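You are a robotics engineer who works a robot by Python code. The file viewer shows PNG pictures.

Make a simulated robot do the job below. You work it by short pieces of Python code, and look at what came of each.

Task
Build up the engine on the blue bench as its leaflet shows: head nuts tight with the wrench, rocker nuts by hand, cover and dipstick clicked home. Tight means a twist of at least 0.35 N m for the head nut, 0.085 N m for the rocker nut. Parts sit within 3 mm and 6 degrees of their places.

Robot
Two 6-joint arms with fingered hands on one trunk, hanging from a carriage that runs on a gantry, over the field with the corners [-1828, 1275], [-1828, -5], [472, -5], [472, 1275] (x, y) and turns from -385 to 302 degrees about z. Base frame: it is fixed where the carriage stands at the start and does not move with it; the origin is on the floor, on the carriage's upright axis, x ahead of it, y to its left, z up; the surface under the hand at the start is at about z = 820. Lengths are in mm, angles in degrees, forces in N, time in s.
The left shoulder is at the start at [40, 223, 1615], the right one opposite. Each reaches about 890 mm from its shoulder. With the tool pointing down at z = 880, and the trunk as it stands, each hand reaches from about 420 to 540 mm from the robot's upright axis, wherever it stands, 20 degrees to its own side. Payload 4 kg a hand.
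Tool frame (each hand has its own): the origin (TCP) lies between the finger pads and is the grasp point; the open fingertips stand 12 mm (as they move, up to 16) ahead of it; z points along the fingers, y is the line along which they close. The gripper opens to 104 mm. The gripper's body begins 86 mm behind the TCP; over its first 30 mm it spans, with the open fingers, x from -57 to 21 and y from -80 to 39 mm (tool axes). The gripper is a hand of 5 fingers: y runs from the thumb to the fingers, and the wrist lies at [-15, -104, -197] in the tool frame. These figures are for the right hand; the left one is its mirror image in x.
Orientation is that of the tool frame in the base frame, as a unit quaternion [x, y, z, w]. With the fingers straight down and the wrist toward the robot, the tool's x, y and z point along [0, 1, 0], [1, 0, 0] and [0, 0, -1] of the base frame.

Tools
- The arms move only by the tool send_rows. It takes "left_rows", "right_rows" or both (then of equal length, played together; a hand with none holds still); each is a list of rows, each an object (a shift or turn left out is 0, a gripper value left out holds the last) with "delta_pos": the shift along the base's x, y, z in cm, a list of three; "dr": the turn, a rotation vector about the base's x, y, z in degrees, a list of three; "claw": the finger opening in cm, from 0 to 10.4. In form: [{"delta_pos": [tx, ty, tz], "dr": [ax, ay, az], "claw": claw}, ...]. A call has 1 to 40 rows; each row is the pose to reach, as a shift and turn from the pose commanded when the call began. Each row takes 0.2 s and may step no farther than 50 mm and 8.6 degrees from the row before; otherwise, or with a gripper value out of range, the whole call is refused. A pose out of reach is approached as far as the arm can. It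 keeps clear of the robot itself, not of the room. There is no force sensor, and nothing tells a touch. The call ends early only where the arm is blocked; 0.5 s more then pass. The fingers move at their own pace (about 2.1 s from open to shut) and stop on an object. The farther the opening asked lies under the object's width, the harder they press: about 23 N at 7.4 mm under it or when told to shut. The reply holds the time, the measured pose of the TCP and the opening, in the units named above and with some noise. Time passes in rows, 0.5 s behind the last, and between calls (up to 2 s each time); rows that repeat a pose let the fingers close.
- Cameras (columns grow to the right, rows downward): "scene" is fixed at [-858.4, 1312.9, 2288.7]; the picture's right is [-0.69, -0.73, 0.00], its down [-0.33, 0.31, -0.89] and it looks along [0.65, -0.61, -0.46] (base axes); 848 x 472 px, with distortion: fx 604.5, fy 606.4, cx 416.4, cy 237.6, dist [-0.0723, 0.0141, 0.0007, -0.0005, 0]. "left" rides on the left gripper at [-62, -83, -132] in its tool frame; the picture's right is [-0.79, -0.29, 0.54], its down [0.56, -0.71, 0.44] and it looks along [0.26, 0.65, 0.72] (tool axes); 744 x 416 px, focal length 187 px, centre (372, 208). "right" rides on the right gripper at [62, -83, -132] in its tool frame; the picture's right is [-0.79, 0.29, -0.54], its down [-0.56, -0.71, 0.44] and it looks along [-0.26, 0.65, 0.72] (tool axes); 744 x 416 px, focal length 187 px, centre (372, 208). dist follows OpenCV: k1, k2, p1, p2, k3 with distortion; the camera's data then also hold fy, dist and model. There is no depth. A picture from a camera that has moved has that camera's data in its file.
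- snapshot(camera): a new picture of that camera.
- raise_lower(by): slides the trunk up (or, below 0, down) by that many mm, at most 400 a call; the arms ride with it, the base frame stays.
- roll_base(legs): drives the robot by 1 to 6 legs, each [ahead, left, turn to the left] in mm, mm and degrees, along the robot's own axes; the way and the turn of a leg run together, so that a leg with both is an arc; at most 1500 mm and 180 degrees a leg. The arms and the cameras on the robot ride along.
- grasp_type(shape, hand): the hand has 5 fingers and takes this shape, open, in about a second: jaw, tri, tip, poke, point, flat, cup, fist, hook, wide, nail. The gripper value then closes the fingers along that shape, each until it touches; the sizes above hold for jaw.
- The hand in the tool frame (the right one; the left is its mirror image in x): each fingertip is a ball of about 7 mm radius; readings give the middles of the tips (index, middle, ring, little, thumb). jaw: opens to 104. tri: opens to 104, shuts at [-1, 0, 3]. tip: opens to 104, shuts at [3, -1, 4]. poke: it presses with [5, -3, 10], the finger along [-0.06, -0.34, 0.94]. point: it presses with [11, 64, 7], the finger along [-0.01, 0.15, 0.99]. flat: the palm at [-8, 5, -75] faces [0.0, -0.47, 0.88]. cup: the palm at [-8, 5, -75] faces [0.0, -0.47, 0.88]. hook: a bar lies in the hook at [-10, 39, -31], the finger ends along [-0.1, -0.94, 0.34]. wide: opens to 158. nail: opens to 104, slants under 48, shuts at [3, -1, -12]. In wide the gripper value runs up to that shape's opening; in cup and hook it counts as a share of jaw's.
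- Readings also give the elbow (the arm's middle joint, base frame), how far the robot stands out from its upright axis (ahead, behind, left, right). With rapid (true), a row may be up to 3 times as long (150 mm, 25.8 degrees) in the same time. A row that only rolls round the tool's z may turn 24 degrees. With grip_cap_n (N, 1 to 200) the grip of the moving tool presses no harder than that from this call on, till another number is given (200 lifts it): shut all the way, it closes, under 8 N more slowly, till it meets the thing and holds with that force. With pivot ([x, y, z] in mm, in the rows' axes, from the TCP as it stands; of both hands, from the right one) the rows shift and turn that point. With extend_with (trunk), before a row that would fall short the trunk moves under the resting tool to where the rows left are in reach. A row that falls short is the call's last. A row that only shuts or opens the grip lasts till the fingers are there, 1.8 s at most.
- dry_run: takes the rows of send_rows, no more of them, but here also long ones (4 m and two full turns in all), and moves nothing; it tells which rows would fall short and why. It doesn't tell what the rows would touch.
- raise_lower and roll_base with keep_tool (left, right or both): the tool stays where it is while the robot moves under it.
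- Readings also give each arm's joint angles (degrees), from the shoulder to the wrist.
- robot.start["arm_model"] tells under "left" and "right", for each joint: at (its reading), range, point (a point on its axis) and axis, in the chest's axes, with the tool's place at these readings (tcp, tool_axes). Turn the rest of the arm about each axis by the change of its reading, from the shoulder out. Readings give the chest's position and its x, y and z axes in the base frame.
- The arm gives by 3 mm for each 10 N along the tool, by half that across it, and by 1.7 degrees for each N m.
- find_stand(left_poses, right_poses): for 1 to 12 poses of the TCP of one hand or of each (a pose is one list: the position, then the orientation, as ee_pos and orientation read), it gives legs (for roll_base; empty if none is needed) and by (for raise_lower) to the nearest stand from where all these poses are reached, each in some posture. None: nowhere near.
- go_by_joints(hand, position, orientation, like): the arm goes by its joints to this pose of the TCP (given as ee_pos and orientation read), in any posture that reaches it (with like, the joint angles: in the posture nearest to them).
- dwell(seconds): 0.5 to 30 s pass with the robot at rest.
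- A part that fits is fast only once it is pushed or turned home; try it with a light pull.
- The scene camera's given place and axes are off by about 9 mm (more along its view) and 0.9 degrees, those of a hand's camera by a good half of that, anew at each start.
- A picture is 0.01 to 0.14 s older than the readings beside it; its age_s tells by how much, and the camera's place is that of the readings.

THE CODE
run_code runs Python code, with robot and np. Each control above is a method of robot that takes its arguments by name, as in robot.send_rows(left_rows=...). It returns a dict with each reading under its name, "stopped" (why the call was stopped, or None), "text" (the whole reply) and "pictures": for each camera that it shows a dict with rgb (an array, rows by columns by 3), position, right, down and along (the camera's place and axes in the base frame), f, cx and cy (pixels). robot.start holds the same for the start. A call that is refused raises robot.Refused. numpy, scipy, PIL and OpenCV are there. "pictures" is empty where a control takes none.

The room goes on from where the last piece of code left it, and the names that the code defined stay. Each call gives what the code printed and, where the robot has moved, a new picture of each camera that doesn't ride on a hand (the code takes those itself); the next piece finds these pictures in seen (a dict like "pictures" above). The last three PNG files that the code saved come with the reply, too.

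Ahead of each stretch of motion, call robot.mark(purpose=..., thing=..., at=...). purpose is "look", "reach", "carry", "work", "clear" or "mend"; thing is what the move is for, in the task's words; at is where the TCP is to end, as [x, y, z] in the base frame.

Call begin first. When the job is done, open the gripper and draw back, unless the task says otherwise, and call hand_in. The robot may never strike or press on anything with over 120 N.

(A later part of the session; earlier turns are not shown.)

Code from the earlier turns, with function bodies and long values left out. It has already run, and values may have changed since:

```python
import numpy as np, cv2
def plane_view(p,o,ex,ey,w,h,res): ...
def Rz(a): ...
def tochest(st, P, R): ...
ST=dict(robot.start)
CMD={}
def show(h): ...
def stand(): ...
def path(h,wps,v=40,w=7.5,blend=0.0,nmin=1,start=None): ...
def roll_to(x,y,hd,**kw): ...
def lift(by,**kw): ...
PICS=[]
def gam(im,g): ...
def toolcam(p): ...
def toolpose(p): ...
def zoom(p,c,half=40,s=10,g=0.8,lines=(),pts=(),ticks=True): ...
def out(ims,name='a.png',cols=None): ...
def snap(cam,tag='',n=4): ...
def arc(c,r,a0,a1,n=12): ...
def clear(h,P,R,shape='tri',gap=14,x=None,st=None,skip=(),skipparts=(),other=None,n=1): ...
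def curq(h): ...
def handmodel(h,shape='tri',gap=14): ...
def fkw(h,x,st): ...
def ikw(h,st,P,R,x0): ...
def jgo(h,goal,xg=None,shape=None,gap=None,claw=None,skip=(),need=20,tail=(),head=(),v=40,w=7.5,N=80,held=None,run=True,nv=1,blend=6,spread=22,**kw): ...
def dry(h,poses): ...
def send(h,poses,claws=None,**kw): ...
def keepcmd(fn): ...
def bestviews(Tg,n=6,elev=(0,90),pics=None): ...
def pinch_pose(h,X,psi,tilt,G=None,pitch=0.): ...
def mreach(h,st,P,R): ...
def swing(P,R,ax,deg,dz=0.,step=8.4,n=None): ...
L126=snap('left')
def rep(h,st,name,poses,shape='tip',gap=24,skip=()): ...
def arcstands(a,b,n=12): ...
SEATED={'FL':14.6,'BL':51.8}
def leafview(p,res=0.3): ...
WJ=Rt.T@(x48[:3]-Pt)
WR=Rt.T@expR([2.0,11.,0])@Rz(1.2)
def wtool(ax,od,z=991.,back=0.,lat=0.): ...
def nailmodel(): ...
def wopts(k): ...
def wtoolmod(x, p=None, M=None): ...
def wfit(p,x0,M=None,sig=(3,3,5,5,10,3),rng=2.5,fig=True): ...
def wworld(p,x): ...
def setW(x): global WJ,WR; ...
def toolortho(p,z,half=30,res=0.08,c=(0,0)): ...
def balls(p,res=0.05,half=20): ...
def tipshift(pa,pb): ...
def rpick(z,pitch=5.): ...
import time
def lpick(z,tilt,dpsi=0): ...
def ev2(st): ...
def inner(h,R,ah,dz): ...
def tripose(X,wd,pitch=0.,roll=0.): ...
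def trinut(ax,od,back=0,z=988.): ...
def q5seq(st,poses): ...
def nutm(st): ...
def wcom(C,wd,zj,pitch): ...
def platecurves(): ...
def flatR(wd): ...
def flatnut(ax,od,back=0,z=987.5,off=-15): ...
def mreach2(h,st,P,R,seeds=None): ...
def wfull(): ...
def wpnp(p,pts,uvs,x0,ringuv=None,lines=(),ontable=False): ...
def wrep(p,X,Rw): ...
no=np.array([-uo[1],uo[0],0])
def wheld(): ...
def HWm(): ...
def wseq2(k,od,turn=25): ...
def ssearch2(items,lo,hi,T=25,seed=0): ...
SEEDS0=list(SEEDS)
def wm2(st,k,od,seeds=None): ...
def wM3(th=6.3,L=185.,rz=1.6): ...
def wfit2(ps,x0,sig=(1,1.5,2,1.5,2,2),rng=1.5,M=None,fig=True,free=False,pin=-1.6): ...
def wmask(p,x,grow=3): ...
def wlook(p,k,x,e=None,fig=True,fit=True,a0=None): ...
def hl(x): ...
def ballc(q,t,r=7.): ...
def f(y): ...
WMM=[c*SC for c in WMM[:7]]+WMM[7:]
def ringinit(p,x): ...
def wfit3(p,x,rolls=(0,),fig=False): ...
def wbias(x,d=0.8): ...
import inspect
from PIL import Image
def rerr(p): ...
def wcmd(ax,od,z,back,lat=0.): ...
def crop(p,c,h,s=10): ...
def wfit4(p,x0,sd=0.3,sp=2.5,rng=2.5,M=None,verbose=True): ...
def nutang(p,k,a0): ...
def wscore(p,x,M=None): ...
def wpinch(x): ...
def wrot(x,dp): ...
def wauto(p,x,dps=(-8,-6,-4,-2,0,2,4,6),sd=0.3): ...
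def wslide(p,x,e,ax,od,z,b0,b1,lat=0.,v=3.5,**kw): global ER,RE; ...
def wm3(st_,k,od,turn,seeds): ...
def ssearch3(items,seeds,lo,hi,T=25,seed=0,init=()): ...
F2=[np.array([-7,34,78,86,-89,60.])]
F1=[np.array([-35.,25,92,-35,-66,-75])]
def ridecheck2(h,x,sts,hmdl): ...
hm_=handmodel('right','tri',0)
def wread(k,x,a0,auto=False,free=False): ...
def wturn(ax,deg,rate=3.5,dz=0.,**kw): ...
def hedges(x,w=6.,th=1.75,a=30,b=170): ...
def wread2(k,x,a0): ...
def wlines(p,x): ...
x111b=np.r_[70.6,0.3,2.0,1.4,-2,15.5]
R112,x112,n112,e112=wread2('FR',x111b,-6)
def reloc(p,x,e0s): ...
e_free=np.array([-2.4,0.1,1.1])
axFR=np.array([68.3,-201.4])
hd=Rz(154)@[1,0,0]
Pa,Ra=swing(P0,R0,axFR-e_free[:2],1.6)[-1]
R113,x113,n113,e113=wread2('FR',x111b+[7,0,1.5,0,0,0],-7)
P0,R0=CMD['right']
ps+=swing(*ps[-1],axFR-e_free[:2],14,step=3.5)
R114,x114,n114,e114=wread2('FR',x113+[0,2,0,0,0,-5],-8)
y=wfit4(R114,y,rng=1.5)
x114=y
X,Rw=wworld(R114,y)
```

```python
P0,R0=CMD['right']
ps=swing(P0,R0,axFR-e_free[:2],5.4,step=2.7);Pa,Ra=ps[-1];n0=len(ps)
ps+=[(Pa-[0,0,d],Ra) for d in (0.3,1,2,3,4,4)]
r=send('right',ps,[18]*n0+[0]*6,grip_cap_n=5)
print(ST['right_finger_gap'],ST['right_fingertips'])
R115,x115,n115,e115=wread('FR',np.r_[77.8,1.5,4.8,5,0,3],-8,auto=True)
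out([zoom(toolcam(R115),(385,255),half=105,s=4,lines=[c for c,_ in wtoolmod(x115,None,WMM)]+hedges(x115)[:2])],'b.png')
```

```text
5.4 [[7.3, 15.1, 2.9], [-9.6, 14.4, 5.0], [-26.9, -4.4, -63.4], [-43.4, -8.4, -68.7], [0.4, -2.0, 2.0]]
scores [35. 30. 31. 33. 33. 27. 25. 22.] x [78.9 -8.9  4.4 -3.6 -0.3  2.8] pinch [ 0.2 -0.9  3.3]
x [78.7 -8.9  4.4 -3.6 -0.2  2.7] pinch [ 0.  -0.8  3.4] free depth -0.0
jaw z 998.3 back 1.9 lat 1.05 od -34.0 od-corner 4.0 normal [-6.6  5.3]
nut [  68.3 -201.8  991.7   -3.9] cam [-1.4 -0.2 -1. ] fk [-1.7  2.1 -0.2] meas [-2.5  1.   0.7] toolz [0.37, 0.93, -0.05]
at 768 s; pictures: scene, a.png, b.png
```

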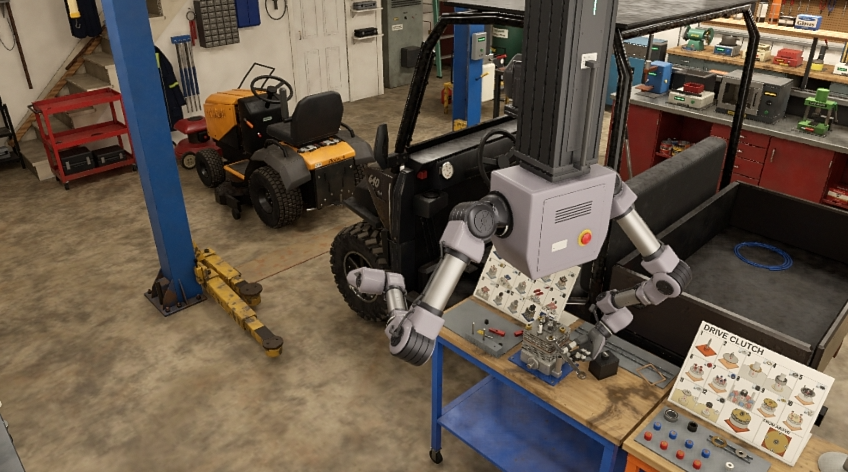

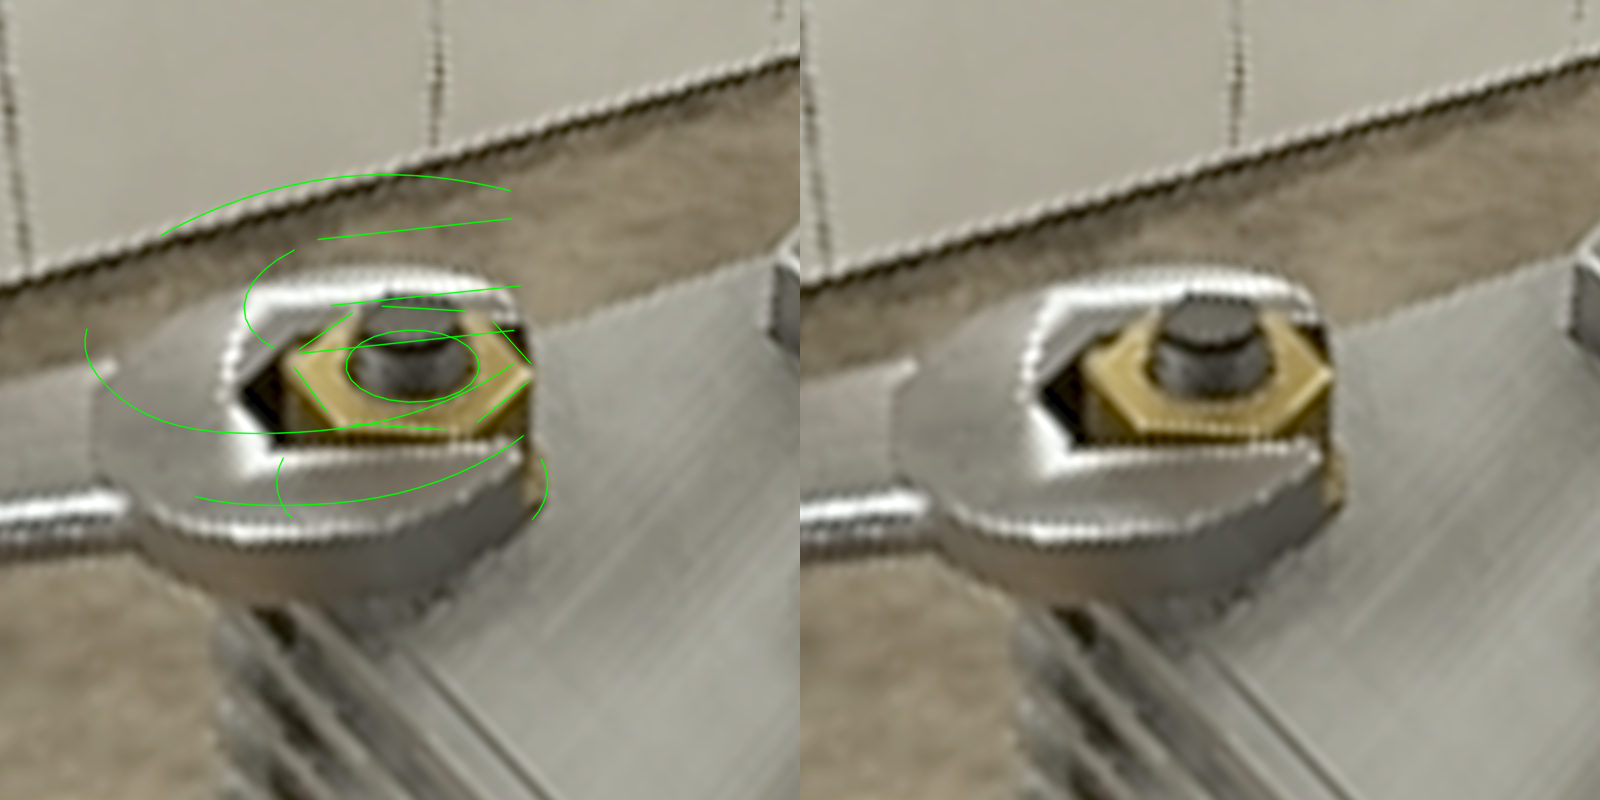

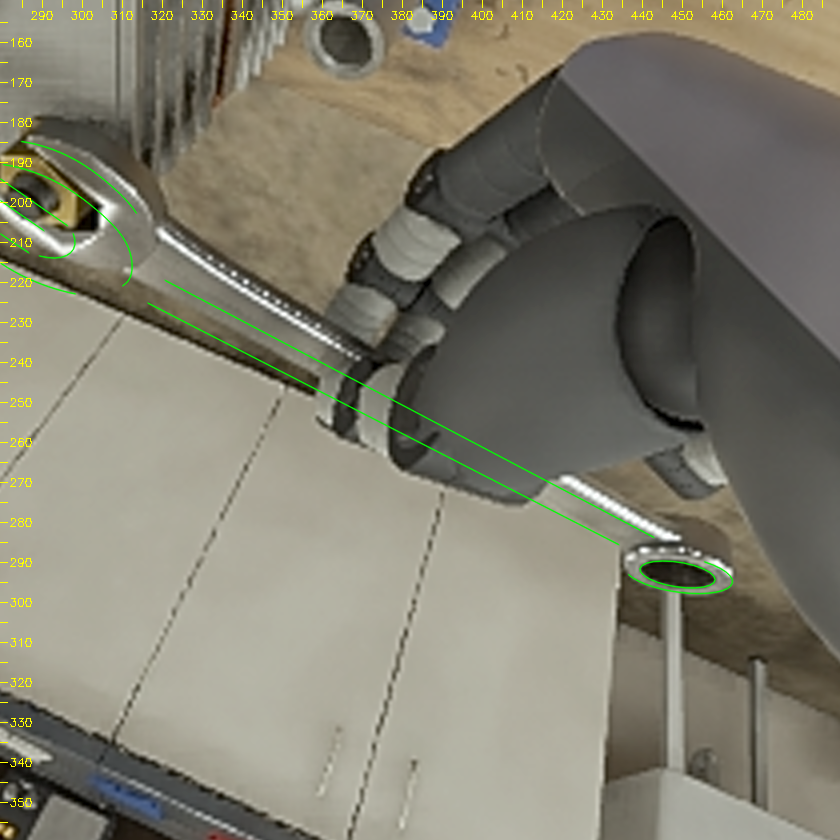

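```python
x115=wauto(R115,np.r_[78.5,1,4.5,-1.5,0,3],dps=(-2,0,2));x115=wfit3(R115,x115)
reloc(R115,x115,[(-2.2,0.1,1.1)]);ER=toolpose(R115)[0]-R115['cmd'][0]
x115,n115,e115=wlook(R115,'FR',x115,fit=False,a0=-7)
for p in (R112,R113,R114,R115): print([nutang(p,'FR',a)[3].round(1) for a in (-10,-7,-4)])
out([gam(plane_view(p,[48.5,-181.4,991.5],[1,0,0],[0,-1,0],40,40,0.08),0.8) for p in (R112,R114,R115)],'b.png')
```

```text
scores [38. 41. 44.] x [77.4  1.7  5.9 -0.6  0.5  2.7] pinch [-1.6  5.7  4.8]
fit [77.27  0.63  4.85 -0.98 -0.3   2.36] sd [0.1  0.48 0.76 0.15 0.29 0.24] med [0.2]
pinch point [-1.7  5.1  4.3]
tips [[-1.8, -8.8, -10.2], [1.0, 8.0, -9.2], [-2.4, -2.1, 7.0]]
(-2.2, 0.1, 1.1) [-2.4 -0.9  0.6] n 188 / 288 med 0.24
fit [-0.35 -0.11  0.34 -0.05  0.03 -0.02] sd [0.1  0.12 0.14 0.04 0.04 0.04] n 189 / 288 med 0.22
tool by camera [  -7.4 -176.   985.1] minus reading [-0.  -1.9 -0. ] minus cmd [-2.5 -1.   0.7]
fit [  68.29 -201.4   991.68  -10.15] sd [0.2  0.22 0.18 4.28] med [0.22]
jaw z 989.7 back 2.6 lat -0.32 od -34.4 od-corner 5.7 normal [-3.8  4.1]
[np.float64(-8.3), np.float64(-8.2), np.float64(-8.3)]
[np.float64(-9.3), np.float64(-8.3), np.float64(-8.8)]
[np.float64(-7.0), np.float64(-6.8), np.float64(-6.9)]
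[np.float64(-4.1), np.float64(-4.2), np.float64(-4.2)]
at 768 s; pictures: a.png, b.png
```

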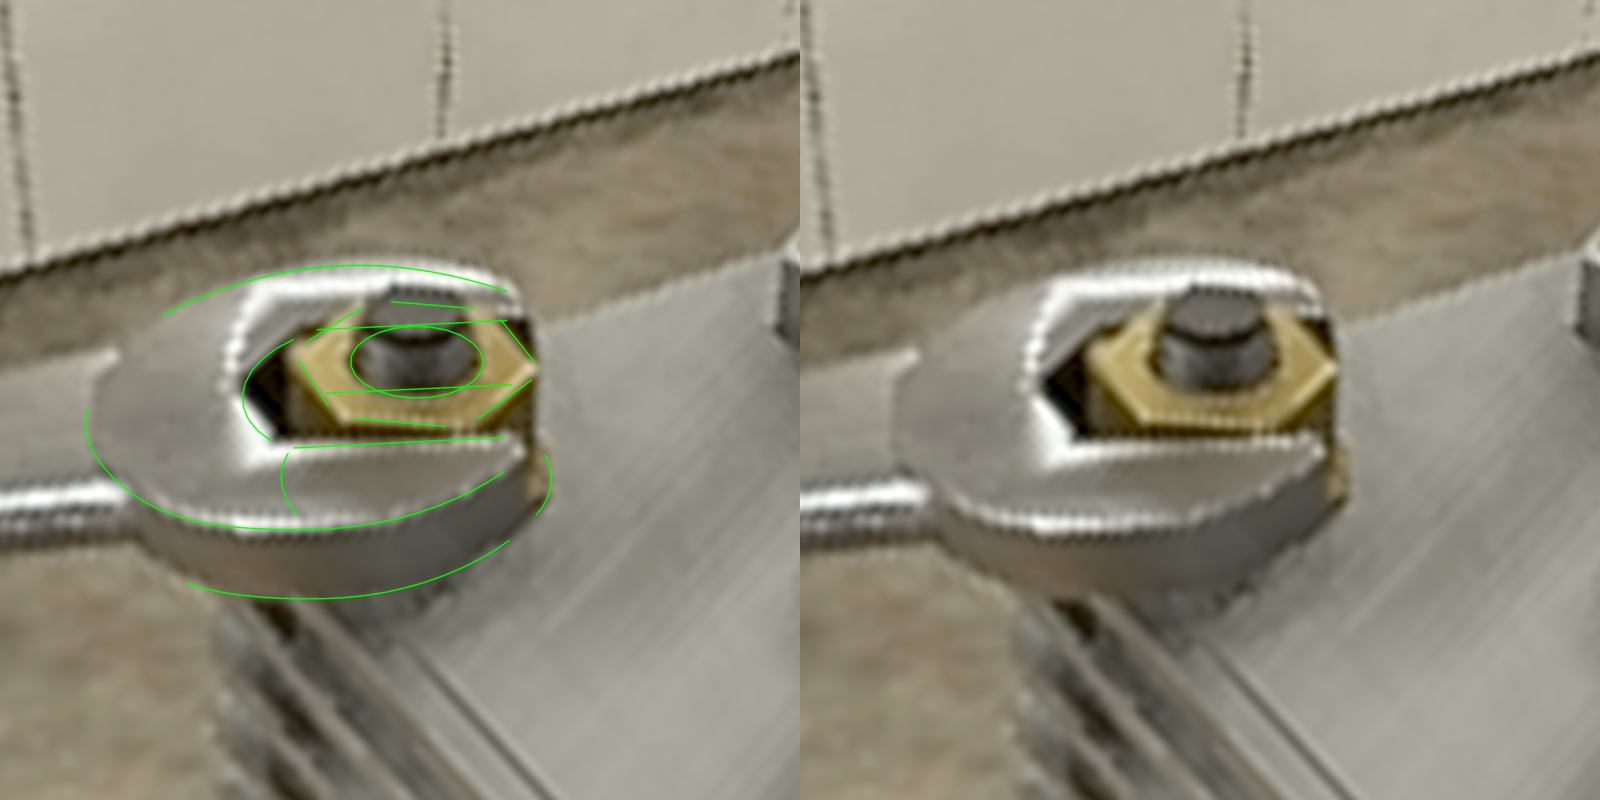

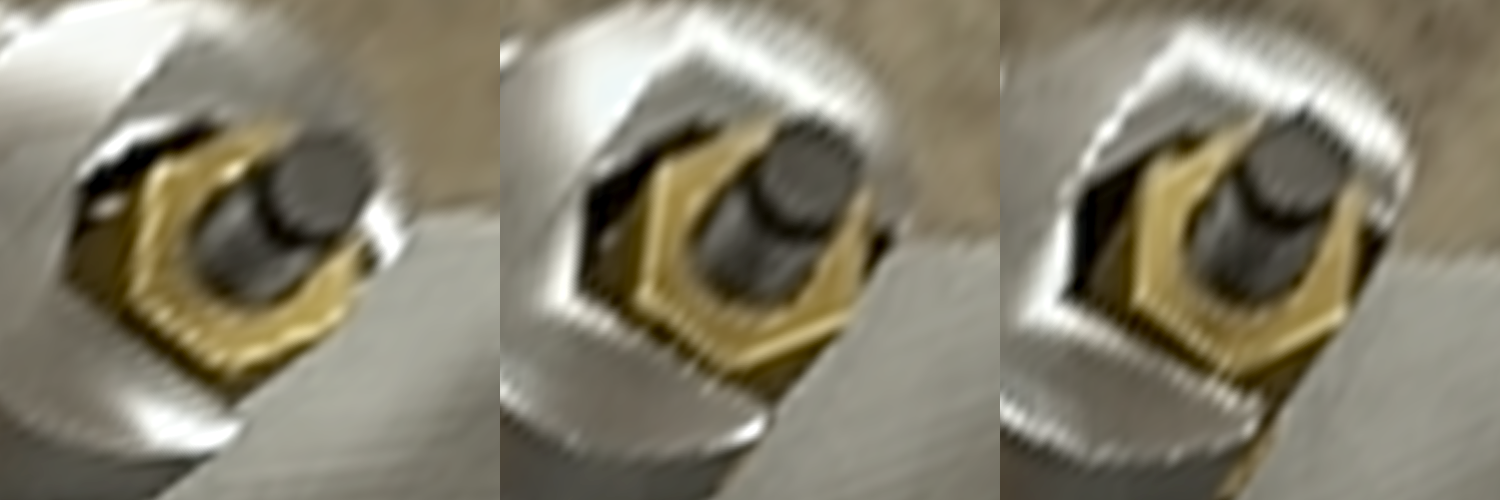

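```python
P0,R0=CMD['right']
ps1=swing(P0,R0,axFR-e_free[:2],-3.3,dz=2.,step=4)
Pa,Ra=ps1[-1];ua=Rz(-37.7)@[1,0,0]
ps2=path('right',[(Pa-ua*18+[0,0,1.],Ra),(Pa-ua*32+[0,0,12.],Ra)],v=8,w=5,blend=2,start=ps1[-1])
robot.mark(purpose='clear',thing='wrench off the front-right head nut',at=[float(v) for v in ps2[-1][0]])
r=send('right',ps1+ps2)
R116,x116,n116,e116=wread('FR',x115,-7,auto=True);print(ST['right_finger_gap'],ST['right_fingertips'])
def wplace(t,x0=-257.,dz=0.):
    """tool pose with the wrench on its edge, leaning t degrees toward +x"""
    c,s=np.cos(np.radians(t)),np.sin(np.radians(t))
    Rw=np.array([[-s,0,-c],[0,1,0],[c,0,-s]]).T   # wrench x (down edge), y (to the ring), z
    R=Rw@WR.T;X=np.array([x0,-357.8,820+dz])-Rw@[18.5,8,0.]
    return X-R@WJ,R
setW(x116);G=wplace(25);print(G,np.linalg.det(G[1]))
allc=np.vstack(WMM[:7]);print(allc[allc[:,0].argmax()],[np.vstack([c]).max(0) for c in WMM[7:]])
for st_ in (stand(),(37,268,-37,1493),(-30,44,-14,1500)):
    print(st_,[ (round(m),None if x is None else x.round()) for m,x in (mreach2('right',st_,*G,[s_]) for s_ in F2+F1+SEEDS0)])
```

```text
scores [22. 20. 22. 24. 25. 28. 31. 24.] x [79.3  5.9  4.7  4.2 -1.4  2.7] pinch [0.2 3.2 3.7]
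x [79.3  5.9  4.7  4.3 -1.5  2.8] pinch [0.2 3.1 3.6] free depth -1.4
jaw z 998.5 back 32.8 lat 0.57 od -37.4 od-corner 1.1 normal [1.  0.9]
nut [  68.6 -201.5  991.8   -8.4] cam [-2.4 -0.5  1. ] fk [-2.1  2.   0.5] meas [-1.9  2.1  1.6] toolz [0.42, 0.9, -0.04]
5.3 [[6.8, 16.1, 4.9], [-10.0, 13.1, 4.0], [-26.9, -4.4, -63.4], [-43.4, -8.4, -68.7], [1.6, -2.3, 2.0]]
(array([-248.8, -286.2,  837.5]), array([[ 0.1, -0.9, -0.4],
       [-1. , -0.1, -0. ],
       [ 0. ,  0.4, -0.9]])) 1.0
[21.1  4.   0. ] [array([ 16.3, 198.5,   1.8]), array([ 12.2, 194.5,   1.8])]
(-29.2, 43.6, np.float64(-14.057086885935925), 1604.0) [(-2, array([-18.,   1.,  33., -17., -77., 172.])), (-10, array([ -18.,    1.,   34.,  -17.,  -78., -172.])), (-2, array([-18.,   1.,  33., -17., -77., 172.])), (-8, array([-19.,  13.,  40., 164.,  82., -16.])), (-24, array([ -20.,   14.,   45., -164.,   85.,  -17.])), (-10, array([ -18.,    1.,   34.,  -17.,  -78., -172.])), (-2, array([-18.,   1.,  33., -17., -77., 172.])), (-2, array([-18.,   1.,  33., -17., -77., 172.]))]
(37, 268, -37, 1493) [(14, array([ -7.,  21.,  48., -22., -88., 142.])), (-33, array([ -10.,   22.,   53.,  -21.,  -90., -172.])), (14, array([ -7.,  21.,  48., -22., -88., 142.])), (-5, array([ -8.,  34.,  56., 164.,  93., -47.])), (-28, array([  -9.,   35.,   61., -164.,   97.,  -48.])), (-33, array([ -10.,   22.,   53.,  -21.,  -90., -172.])), (14, array([ -7.,  21.,  48., -22., -88., 142.])), (14, array([ -7.,  21.,  48., -22., -88., 142.]))]
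(-30, 44, -14, 1500) [(4, array([ -39.,    2.,   78.,  -16., -101.,  168.])), (-14, array([ -39.,    2.,   79.,  -16., -101., -172.])), (4, array([ -39.,    2.,   78.,  -16., -101.,  168.])), (-17, array([-39.,  19.,  83., 164., 105., -15.])), (-16, array([ -39.,   19.,   83., -164.,  105.,  -15.])), (-14, array([ -39.,    2.,   79.,  -16., -101., -172.])), (4, array([ -39.,    2.,   78.,  -16., -101.,  168.])), (4, array([ -39.,    2.,   78.,  -16., -101.,  168.]))]
at 770 s; pictures: scene, a.png
```

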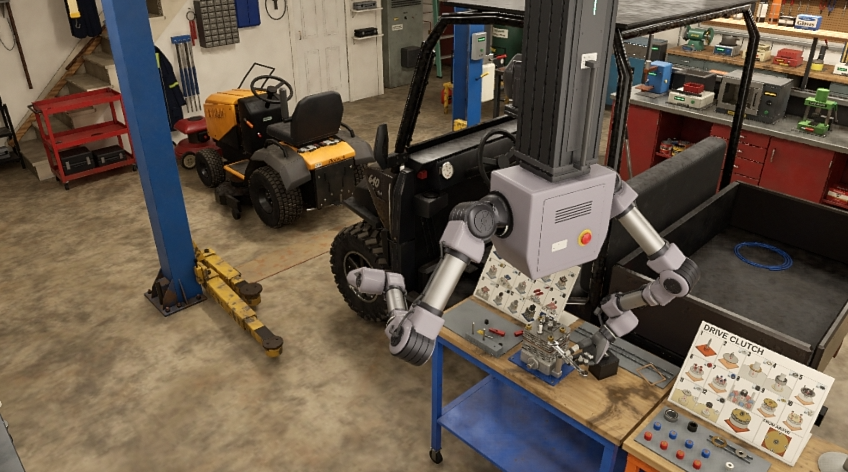

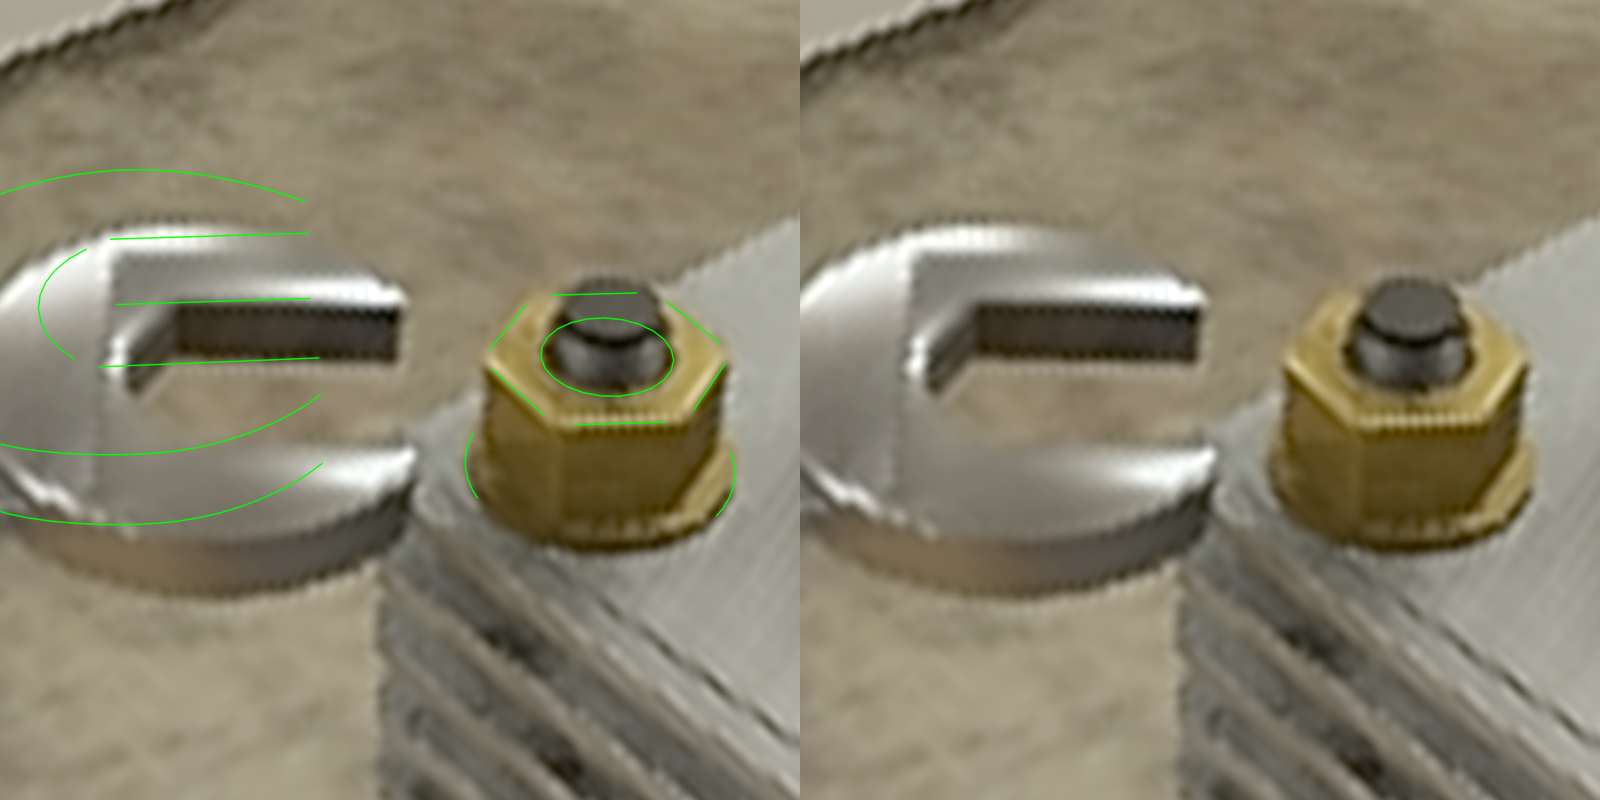

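```python
SEATED['FR']=51.7
def wsearch(p,x,dx=(-8,-4,0,4,8),dps=(-6,-3,0,3,6,9)):
    c=[]
    for a in dx:
        for d in dps:
            y=wrot(x,d);y[0]+=a;y=wfit4(p,y,rng=2.2,verbose=False,M=WMM[:7]);c.append((wscore(p,y,WMM[:7]),y))
    c.sort(key=lambda t:-t[0]);print([round(t[0]) for t in c[:5]],c[0][1]);return wfit3(p,c[0][1])
x116=wsearch(R116,x115);print(x116)
out([zoom(toolcam(R116),(375,250),half=105,s=4,lines=[c for c,_ in wtoolmod(x116,None,WMM)]+hedges(x116)[:2])],'b.png')
```

```text
[42, 42, 30, 30, 29] [84.7 13.9  4.3  6.1 -5.6  1.7]
fit [84.39 12.49  2.45  7.26 -5.12  3.41] sd [0.09 0.44 0.61 0.15 0.34 0.22] med [0.19]
pinch point [5.6 5.4 0.7]
tips [[3.1, -2.8, -10.8], [3.3, 14.3, -10.0], [2.1, 4.9, 6.9]]
[84.4 12.5  2.5  7.3 -5.1  3.4]
at 770 s; pictures: b.png
```

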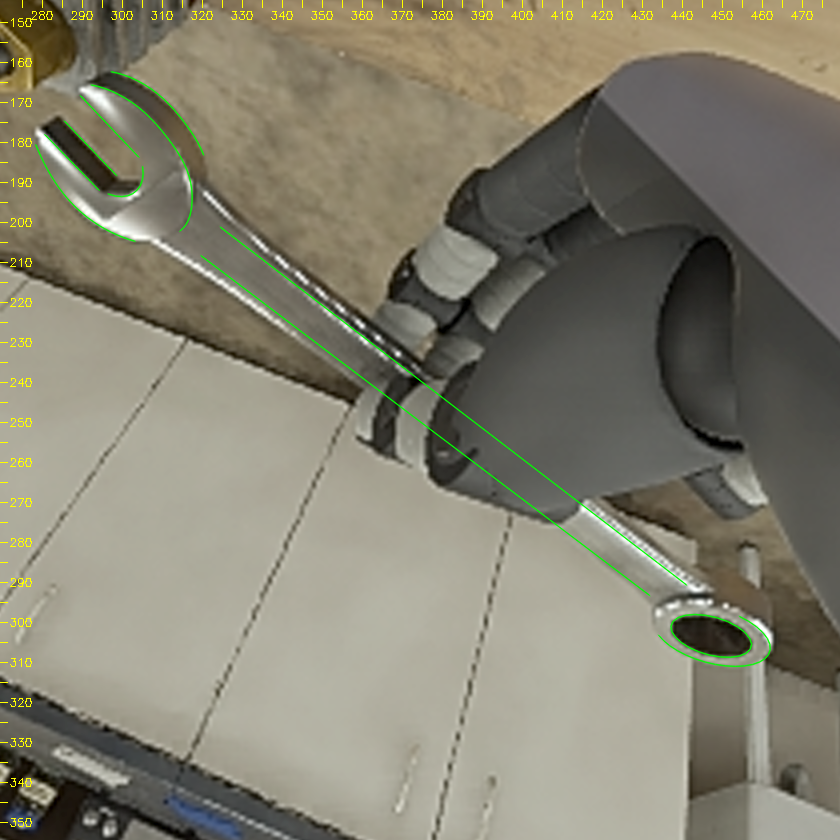

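```python
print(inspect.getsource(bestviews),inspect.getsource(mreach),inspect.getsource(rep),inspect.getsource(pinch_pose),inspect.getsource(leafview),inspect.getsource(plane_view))
bv=bestviews(np.array([39,-545,830.]));print(bv if not isinstance(bv,list) or not isinstance(bv[0],dict) else [(p['id'],p['cam']) for p in bv])
```

```text
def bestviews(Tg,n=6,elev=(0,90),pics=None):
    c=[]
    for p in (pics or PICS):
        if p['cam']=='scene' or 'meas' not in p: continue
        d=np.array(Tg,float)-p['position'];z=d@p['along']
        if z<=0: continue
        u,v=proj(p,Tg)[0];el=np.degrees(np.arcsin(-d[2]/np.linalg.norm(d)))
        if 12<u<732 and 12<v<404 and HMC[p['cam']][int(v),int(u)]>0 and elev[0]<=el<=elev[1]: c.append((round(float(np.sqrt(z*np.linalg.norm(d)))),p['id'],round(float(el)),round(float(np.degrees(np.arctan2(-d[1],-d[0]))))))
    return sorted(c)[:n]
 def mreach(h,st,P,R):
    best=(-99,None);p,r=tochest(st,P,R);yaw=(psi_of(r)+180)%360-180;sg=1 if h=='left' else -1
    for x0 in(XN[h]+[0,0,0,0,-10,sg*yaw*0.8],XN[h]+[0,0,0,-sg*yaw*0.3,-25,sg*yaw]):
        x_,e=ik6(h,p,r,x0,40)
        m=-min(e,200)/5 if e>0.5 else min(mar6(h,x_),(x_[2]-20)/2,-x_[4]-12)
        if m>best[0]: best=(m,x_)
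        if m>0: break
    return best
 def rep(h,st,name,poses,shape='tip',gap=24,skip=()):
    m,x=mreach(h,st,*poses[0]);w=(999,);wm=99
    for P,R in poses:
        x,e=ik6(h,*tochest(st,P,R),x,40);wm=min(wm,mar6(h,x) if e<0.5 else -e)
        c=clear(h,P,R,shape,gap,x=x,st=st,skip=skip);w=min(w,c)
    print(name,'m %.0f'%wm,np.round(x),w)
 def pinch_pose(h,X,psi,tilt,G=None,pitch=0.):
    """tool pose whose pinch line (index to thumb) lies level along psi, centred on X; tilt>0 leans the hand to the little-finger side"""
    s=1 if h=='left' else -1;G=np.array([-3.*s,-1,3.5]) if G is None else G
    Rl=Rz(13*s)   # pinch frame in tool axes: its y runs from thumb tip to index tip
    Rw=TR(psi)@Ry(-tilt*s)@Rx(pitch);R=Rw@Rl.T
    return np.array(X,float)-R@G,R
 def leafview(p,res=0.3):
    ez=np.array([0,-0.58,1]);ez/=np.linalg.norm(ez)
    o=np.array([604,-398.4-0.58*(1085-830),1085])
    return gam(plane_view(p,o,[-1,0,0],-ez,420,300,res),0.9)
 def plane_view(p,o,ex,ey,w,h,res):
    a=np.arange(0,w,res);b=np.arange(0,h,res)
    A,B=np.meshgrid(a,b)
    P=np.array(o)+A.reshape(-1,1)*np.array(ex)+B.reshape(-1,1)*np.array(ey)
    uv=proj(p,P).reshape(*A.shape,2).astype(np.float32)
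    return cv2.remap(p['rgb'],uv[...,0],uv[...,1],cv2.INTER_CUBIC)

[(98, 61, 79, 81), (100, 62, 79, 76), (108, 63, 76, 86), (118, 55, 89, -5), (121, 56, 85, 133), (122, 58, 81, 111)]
at 770 s; pictures: none, as the robot has not moved
```

```python
late=[p for p in PICS if p['id']>=66]
bv=bestviews(np.array([39,-545,830.]),n=8,pics=late);print(bv)
ids=[61,63,55]+[b[1] for b in bv[:3]]
out([gam(plane_view(PICS[i],[-11,-495,831],[1,0,0],[0,-1,0],100,100,0.2),0.8) for i in ids],'a.png',cols=3)
out([leafview(L126,0.25)],'b.png')
```

```text
[(204, 266, 60, 64), (291, 111, 22, 91), (319, 117, 30, 91), (325, 113, 22, 87), (334, 119, 32, 91), (349, 136, 55, 121), (360, 121, 35, 90), (362, 100, 55, 95)]
at 770 s; pictures: a.png, b.png
```

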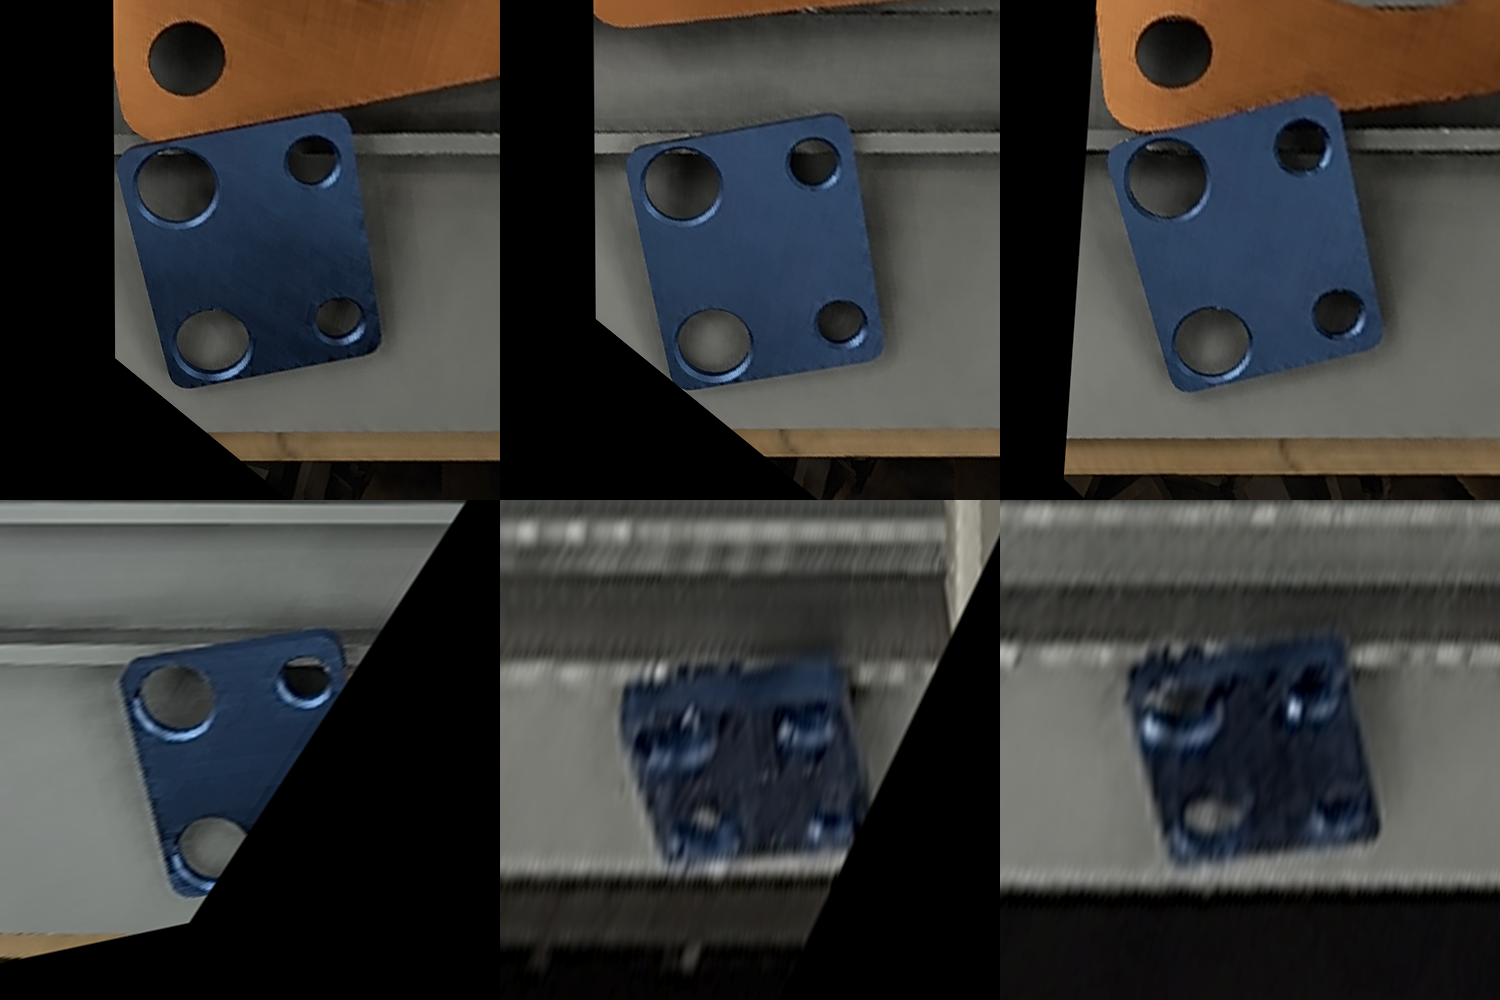

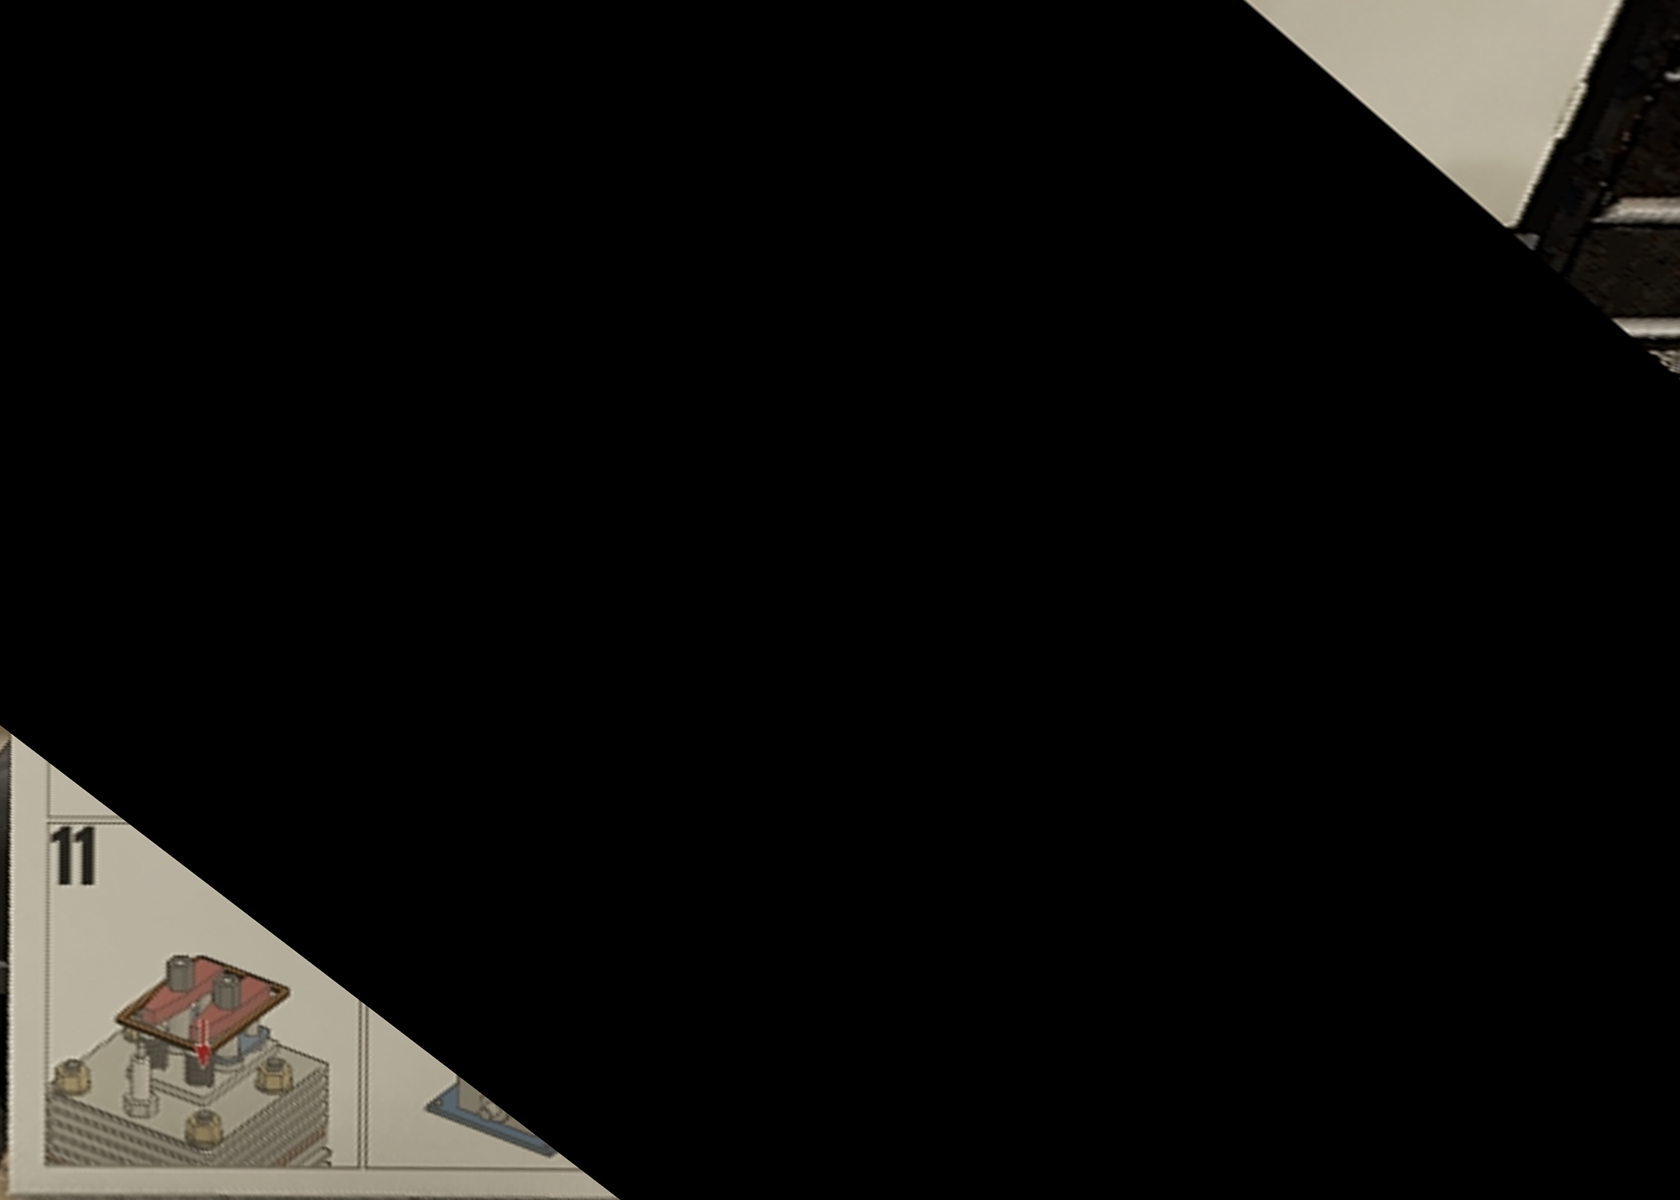

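```python
def wplace(t,x0=-257.,dz=0.,yaw=0.):
    c,s=np.cos(np.radians(t)),np.sin(np.radians(t))
    Rw=np.array([[-s,0,-c],[0,1,0],[c,0,-s]]).T@Rz(-1.5)   # jaw head and ring both touch
    Rw=Rz(yaw)@Rw
    R=Rw@WR.T;X=np.array([x0,-353.8,820+dz])-Rw@[21.1,4,-0.8]
    return X-R@WJ,R
setW(wbias(x116,1.0));G=wplace(25)
def wlow(G,x=None):
    A=np.vstack(WMM+[arc((2.7,185,z_),13.5,0,360) for z_ in (-7.5,1.6)]) if False else None
Rw_=G[1]@WR;Xj=G[0]+G[1]@WJ
print('jaw',Xj+Rw_@[21.1,4,-0.8],'ring',Xj+Rw_@[16.3,185,1.0])
PK=pinch_pose('right',(39,-545,831.5),12,0);PL=pinch_pose('right',(116.1,-281.6,997),-90,0)
S1=[np.array([-7.,21,48,-22,-88,142])]
def ev3(st_):
    a,xa=mreach2('right',st_,*G,S1);b,xb_=mreach('right',st_,*PK);c,xc=mreach('right',st_,*PL)
    return [a,b,c],[xa,xb_,xc]
def gsearch(f,lo,hi,T=15,init=(),seed=0,pen=None):
    rng=np.random.default_rng(seed);lo=np.array(lo,float);hi=np.array(hi,float);res=[];t0=time.time();init=list(init)
    while time.time()-t0<T:
        if init: s_=np.array(init.pop(),float)
        else: s_=rng.uniform(lo,hi) if time.time()-t0<T*0.35 else np.clip(sorted(res,key=lambda r:-r[0])[rng.integers(3)][1]+rng.normal(size=4)*(hi-lo)*0.05,lo,hi)
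        ms,xs=f(tuple(s_));res.append((min(ms)-(pen(s_) if pen else 0),s_,np.round(ms),[x.round().astype(int).tolist() for x in xs]))
    res.sort(key=lambda r:-r[0])
    for r in res[:2]: print(len(res),round(r[0],1),r[1].round(),r[2],r[3])
    return res
res=gsearch(ev3,(-200,20,-110,1350),(470,450,0,1610),T=15,init=[(37,268,-37,1493)])
res=gsearch(lambda s:tuple(v[1:] for v in ev3(s)),(-200,20,-110,1350),(470,450,0,1610),T=8)
res=gsearch(lambda s:tuple(v[:2] for v in ev3(s)),(-200,20,-110,1350),(470,450,0,1610),T=8)
```

```text
jaw [-257.  -353.8  820. ] ring [-255.3 -172.7  819.3]
709 12.5 [  69.  155.  -25. 1447.] [15. 13. 13.] [[-42, 17, 82, -15, -100, 157], [-6, 52, 46, 109, -51, -90], [-31, 1, 131, -35, -91, 75]]
709 12.3 [  52.  157.  -23. 1443.] [13. 14. 12.] [[-43, 17, 84, -13, -102, 158], [-11, 54, 48, 114, -48, -89], [-31, 3, 132, -34, -94, 77]]
450 14.2 [  10.  165.  -20. 1436.] [15. 14.] [[-11, 55, 50, 113, -46, -85], [-25, 4, 130, -34, -99, 78]]
450 14.2 [ -22.  165.  -17. 1440.] [15. 14.] [[-11, 54, 50, 113, -45, -82], [-22, 3, 127, -34, -101, 79]]
251 27.1 [ 219.   20.  -66. 1402.] [27. 27.] [[-39, 16, 90, -47, -86, 132], [10, 29, 75, 65, -77, -78]]
251 26.9 [ 216.   20.  -70. 1388.] [27. 27.] [[-36, 15, 92, -50, -86, 126], [15, 24, 74, 59, -82, -78]]
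at 770 s; pictures: none, as the robot has not moved
```

```python
xl=curq('left');HL=handmodel('left','tip',0)
def lclear(st_): return clear('left',*fkw('left',xl,st_),HL,x=xl,st=st_)
print(tochest(stand(),*CMD['left'])[0])
def ev2(st_):
    a,xa=mreach2('right',st_,*G,S1);b,xb_=mreach('right',st_,*PK);return [a,b,lclear(st_)[0]/4],[xa,xb_]
res2=gsearch(ev2,(-100,60,-110,1400),(470,450,0,1610),T=14,init=[(216,60,-60,1420)])
for st_ in ((69,155,-25,1447),tuple(res2[0][1].round())):
    print(st_,'left',lclear(st_))
    xa=mreach2('right',st_,*G,S1)[1];print(' wrench',xa.round(),clear('right',*G,'tri',0,x=xa,st=st_,skip=('table',)))
    rep('right',st_,' pick',[PK],'tip',56,skip=('guide','backtray','rails','table'));rep('right',st_,' place',[PL],'tip',44,skip=('plat','head'))
rep('right',(425,328,-65,1494),' place',[PL],'tip',44,skip=('plat','head'))
```

```text
[ 437.   357.9 -397.9]
1251 24.8 [ 221.   60.  -59. 1400.] [25. 25. 54.] [[-41, 21, 90, -37, -90, 137], [8, 38, 70, 74, -72, -79]]
1251 24.7 [ 215.   60.  -59. 1400.] [25. 25. 53.] [[-40, 20, 90, -39, -90, 136], [9, 37, 70, 73, -72, -78]]
(69, 155, -25, 1447) left (453.8, 'table', 'indextip')
 wrench [ -42.   18.   82.  -15. -100.  157.] (9.2, 'cover', 'camera')
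 pick m 44 [ -7.  53.  46. 110. -51. -90.] (79.7, 'bed', 'arm')
 place m 12 [-32.   2. 132. -35. -91.  76.] (-4.3, 'valveL', 'thumb')
(np.float64(221.0), np.float64(60.0), np.float64(-59.0), np.float64(1400.0)) left (217.9, 'table', 'thumbtip')
 wrench [-41.  21.  90. -38. -90. 137.] (9.2, 'cover', 'camera')
 pick m 43 [  8.  38.  70.  74. -72. -79.] (80.8, 'bed', 'wrist')
 place m -82 [-33. -23. 144. -41. -65.  14.] (-4.3, 'valveL', 'thumb')
 place m 47 [-11.  39.  97.   9. -58.  52.] (-4.3, 'valveL', 'thumb')
at 770 s; pictures: none, as the robot has not moved
```

```python
def wplace(t,x0=-260.,y0=-340.,dz=0.):
    c,s=np.cos(np.radians(t)),np.sin(np.radians(t))
    Rw=np.array([[-s,0,-c],[0,1,0],[c,0,-s]]).T@Rz(-1.35)
    R=Rw@WR.T;X=np.array([x0,y0,820+dz])-Rw@[21.1,4,-0.8]
    return X-R@WJ,R
SD_=(215.,70.,-59.,1410.);G=wplace(25);print(G[0]);xa=mreach2('right',SD_,*G,S1);print(xa,clear('right',*G,'tri',0,x=xa[1],st=SD_,skip=('table',)))
rep('right',SD_,' pick',[PK],'tip',56,skip=('guide','backtray','rails','table'))
hw_=wheld();HM=(np.vstack([hm_[0],hw_]),np.r_[hm_[1],['held']*len(hw_)])
s0=stand();Gh=wplace(25,dz=60);xq=ikw('right',SD_,*Gh,xa[1]);goal=fkw('right',xq,s0);print(goal[0],xq.round())
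sts=arcstands(s0,(*SD_[:3],s0[3]),30)+[(*SD_[:3],z) for z in np.linspace(s0[3],SD_[3],10)]
print(ridecheck2('right',xq,sts,HM),ridecheck2('left',xl,sts,HL))
P0,R0=CMD['right'];ua=Rz(-37.7)@[1,0,0]
ps=jgo('right',goal,xg=xq,shape=HM,head=[(P0-ua*20+[0,0,45],R0)],need=45,run=False,v=38,w=7.5,N=100)
print(len(ps),dry('right',ps[:40]))
x=curq('right')
for P,R in ps[::2]:
    x=ikw('right',s0,P,R,x);print(P.round(),'x',R[:,0].round(1),'z',R[:,2].round(1),x.round(),clear('right',P,R,HM,x=x,st=s0))
```

```text
[-250.1 -258.   834.4]
(np.float64(25.9819134172591), array([-40. ,  19.7,  87.4, -38.8, -88.9, 137. ])) (12.5, 'cover', 'camera')
 pick m 42 [ 12.  36.  64.  72. -73. -82.] (80.8, 'bed', 'wrist')
[-126.7 -517.1 1088.4] [-47.  25. 102. -34. -97. 135.]
(50.0, 'tube', 'arm') (222.2, 'table', 'thumbtip')
plan (2.0, (43.1, 'nutFR', 'held'), 0) {'margin': 5.9, 'clear': (16.4, 'nutFR', 'held', 0), 'jump': 13, 'n': 21, 'x': array([-47.1,  25.1, 102.1, -33.8, -97.3, 134.8])}
21 (True, 'every row is in reach')
[ -35. -147. 1015.] x [ 0.9 -0.4  0.1] z [ 0.4  0.9 -0.1] [-54.  23. 105.  85. -50.  61.] (16.4, 'nutFR', 'held')
[ -51. -119. 1049.] x [ 1.  -0.3  0. ] z [ 0.3  0.9 -0.1] [-60.  21. 117.  69. -56.  70.] (59.0, 'nutFR', 'held')
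[ -61. -124. 1049.] x [ 1.  -0.2 -0.1] z [ 0.2  0.9 -0.3] [-60.  15. 123.  47. -68.  81.] (60.9, 'nutFR', 'held')
[ -71. -156. 1048.] x [ 1.  -0.2 -0.2] z [ 0.1  0.9 -0.5] [-60.  11. 128.  29. -77.  89.] (49.8, 'head', 'held')
[ -81. -197. 1051.] x [ 0.9 -0.3 -0.3] z [ 0.   0.7 -0.7] [-59.   9. 130.  15. -84.  97.] (58.9, 'head', 'held')
[ -92. -243. 1059.] x [ 0.9 -0.4 -0.3] z [-0.   0.6 -0.8] [-58.   8. 130.   2. -90. 104.] (76.9, 'nutBR', 'held')
[-104. -290. 1069.] x [ 0.8 -0.5 -0.3] z [-0.1  0.4 -0.9] [-57.   8. 129. -10. -95. 111.] (105.9, 'head', 'held')
[-114. -342. 1080.] x [ 0.8 -0.6 -0.2] z [-0.2  0.1 -1. ] [-55.  10. 125. -20. -98. 119.] (138.3, 'knob', 'held')
[-121. -403. 1086.] x [ 0.8 -0.6 -0.1] z [-0.2 -0.1 -1. ] [ -52.   14.  119.  -28. -100.  126.] (173.0, 'rstudR', 'arm')
[-125. -476. 1088.] x [ 0.8 -0.6 -0. ] z [-0.3 -0.3 -0.9] [-49.  21. 108. -33. -99. 132.] (137.8, 'bed', 'held')
[-127. -517. 1088.] x [ 0.8 -0.6  0. ] z [-0.3 -0.4 -0.9] [-47.  25. 102. -34. -97. 135.] (98.2, 'bed', 'held')
at 770 s; pictures: scene
```

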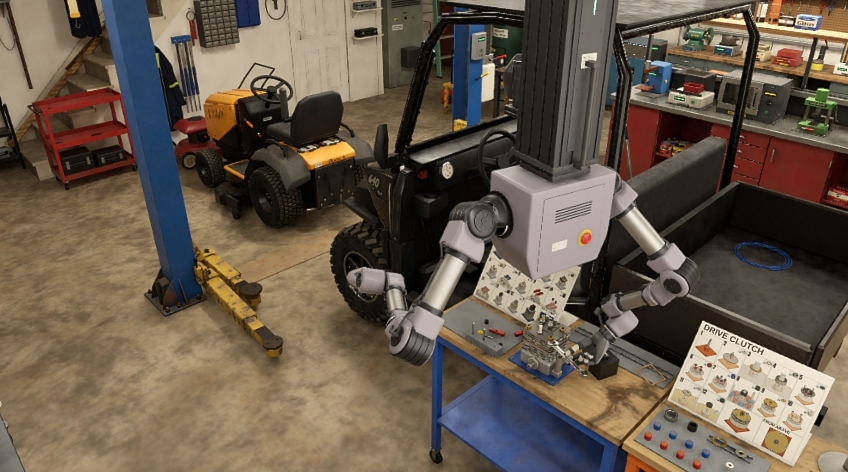

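```python
xa=mreach2('right',SD_,*G,S1)[1]
print(clear('right',*G,'tri',0,x=xa,st=SD_,skip=('table','cover','knob')))
```

```text
(34.8, 'tube', 'arm')
at 770 s; pictures: none, as the robot has not moved
```

```python
robot.mark(purpose='carry',thing='wrench back to its place on the bench',at=[float(v) for v in G[0]])
r=send('right',ps);show('right')
R117=snap('right');x117=wsearch(R117,x116,dx=(-3,0,3),dps=(-6,-3,0,3));print(x117,ST['right_finger_gap'])
out([zoom(toolcam(R117),(375,250),half=105,s=4,lines=[c for c,_ in wtoolmod(x117,None,WMM)]+hedges(x117)[:2])],'b.png')
if ST['right_finger_gap']>2 and abs(wpinch(x117)[2]-3)<4:
    keepcmd(lambda:roll_to(*SD_[:3]));keepcmd(lambda:lift(SD_[3]-stand()[3]));show('right')
    R118=snap('right');Image.fromarray(R118['rgb']).resize((1488,832),Image.LANCZOS).save('a.png')
```

```text
right t 774.4 P [-128.3 -516.5 1088.8] err [-1.6  0.6  0.4] rerr [0.2 0.3 0.2] psi -126.3 tilt 30.1 gap 6.5 q [-47.4  24.9 102.4 -34.  -97.3 134.5]
[38, 38, 38, 37, 29] [84.2  9.7  2.2  8.7 -1.4  3.5]
fit [84.17  9.83  2.45  8.19 -1.41  5.15] sd [0.11 0.5  0.71 0.17 0.35 0.27] med [0.19]
pinch point [ 5.6  1.6 -1.8]
tips [[4.3, -2.9, -13.0], [7.2, 14.2, -12.9], [4.8, 5.9, 4.4]]
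[84.2  9.8  2.5  8.2 -1.4  5.2] 6.5
at 774 s; pictures: scene, b.png
```

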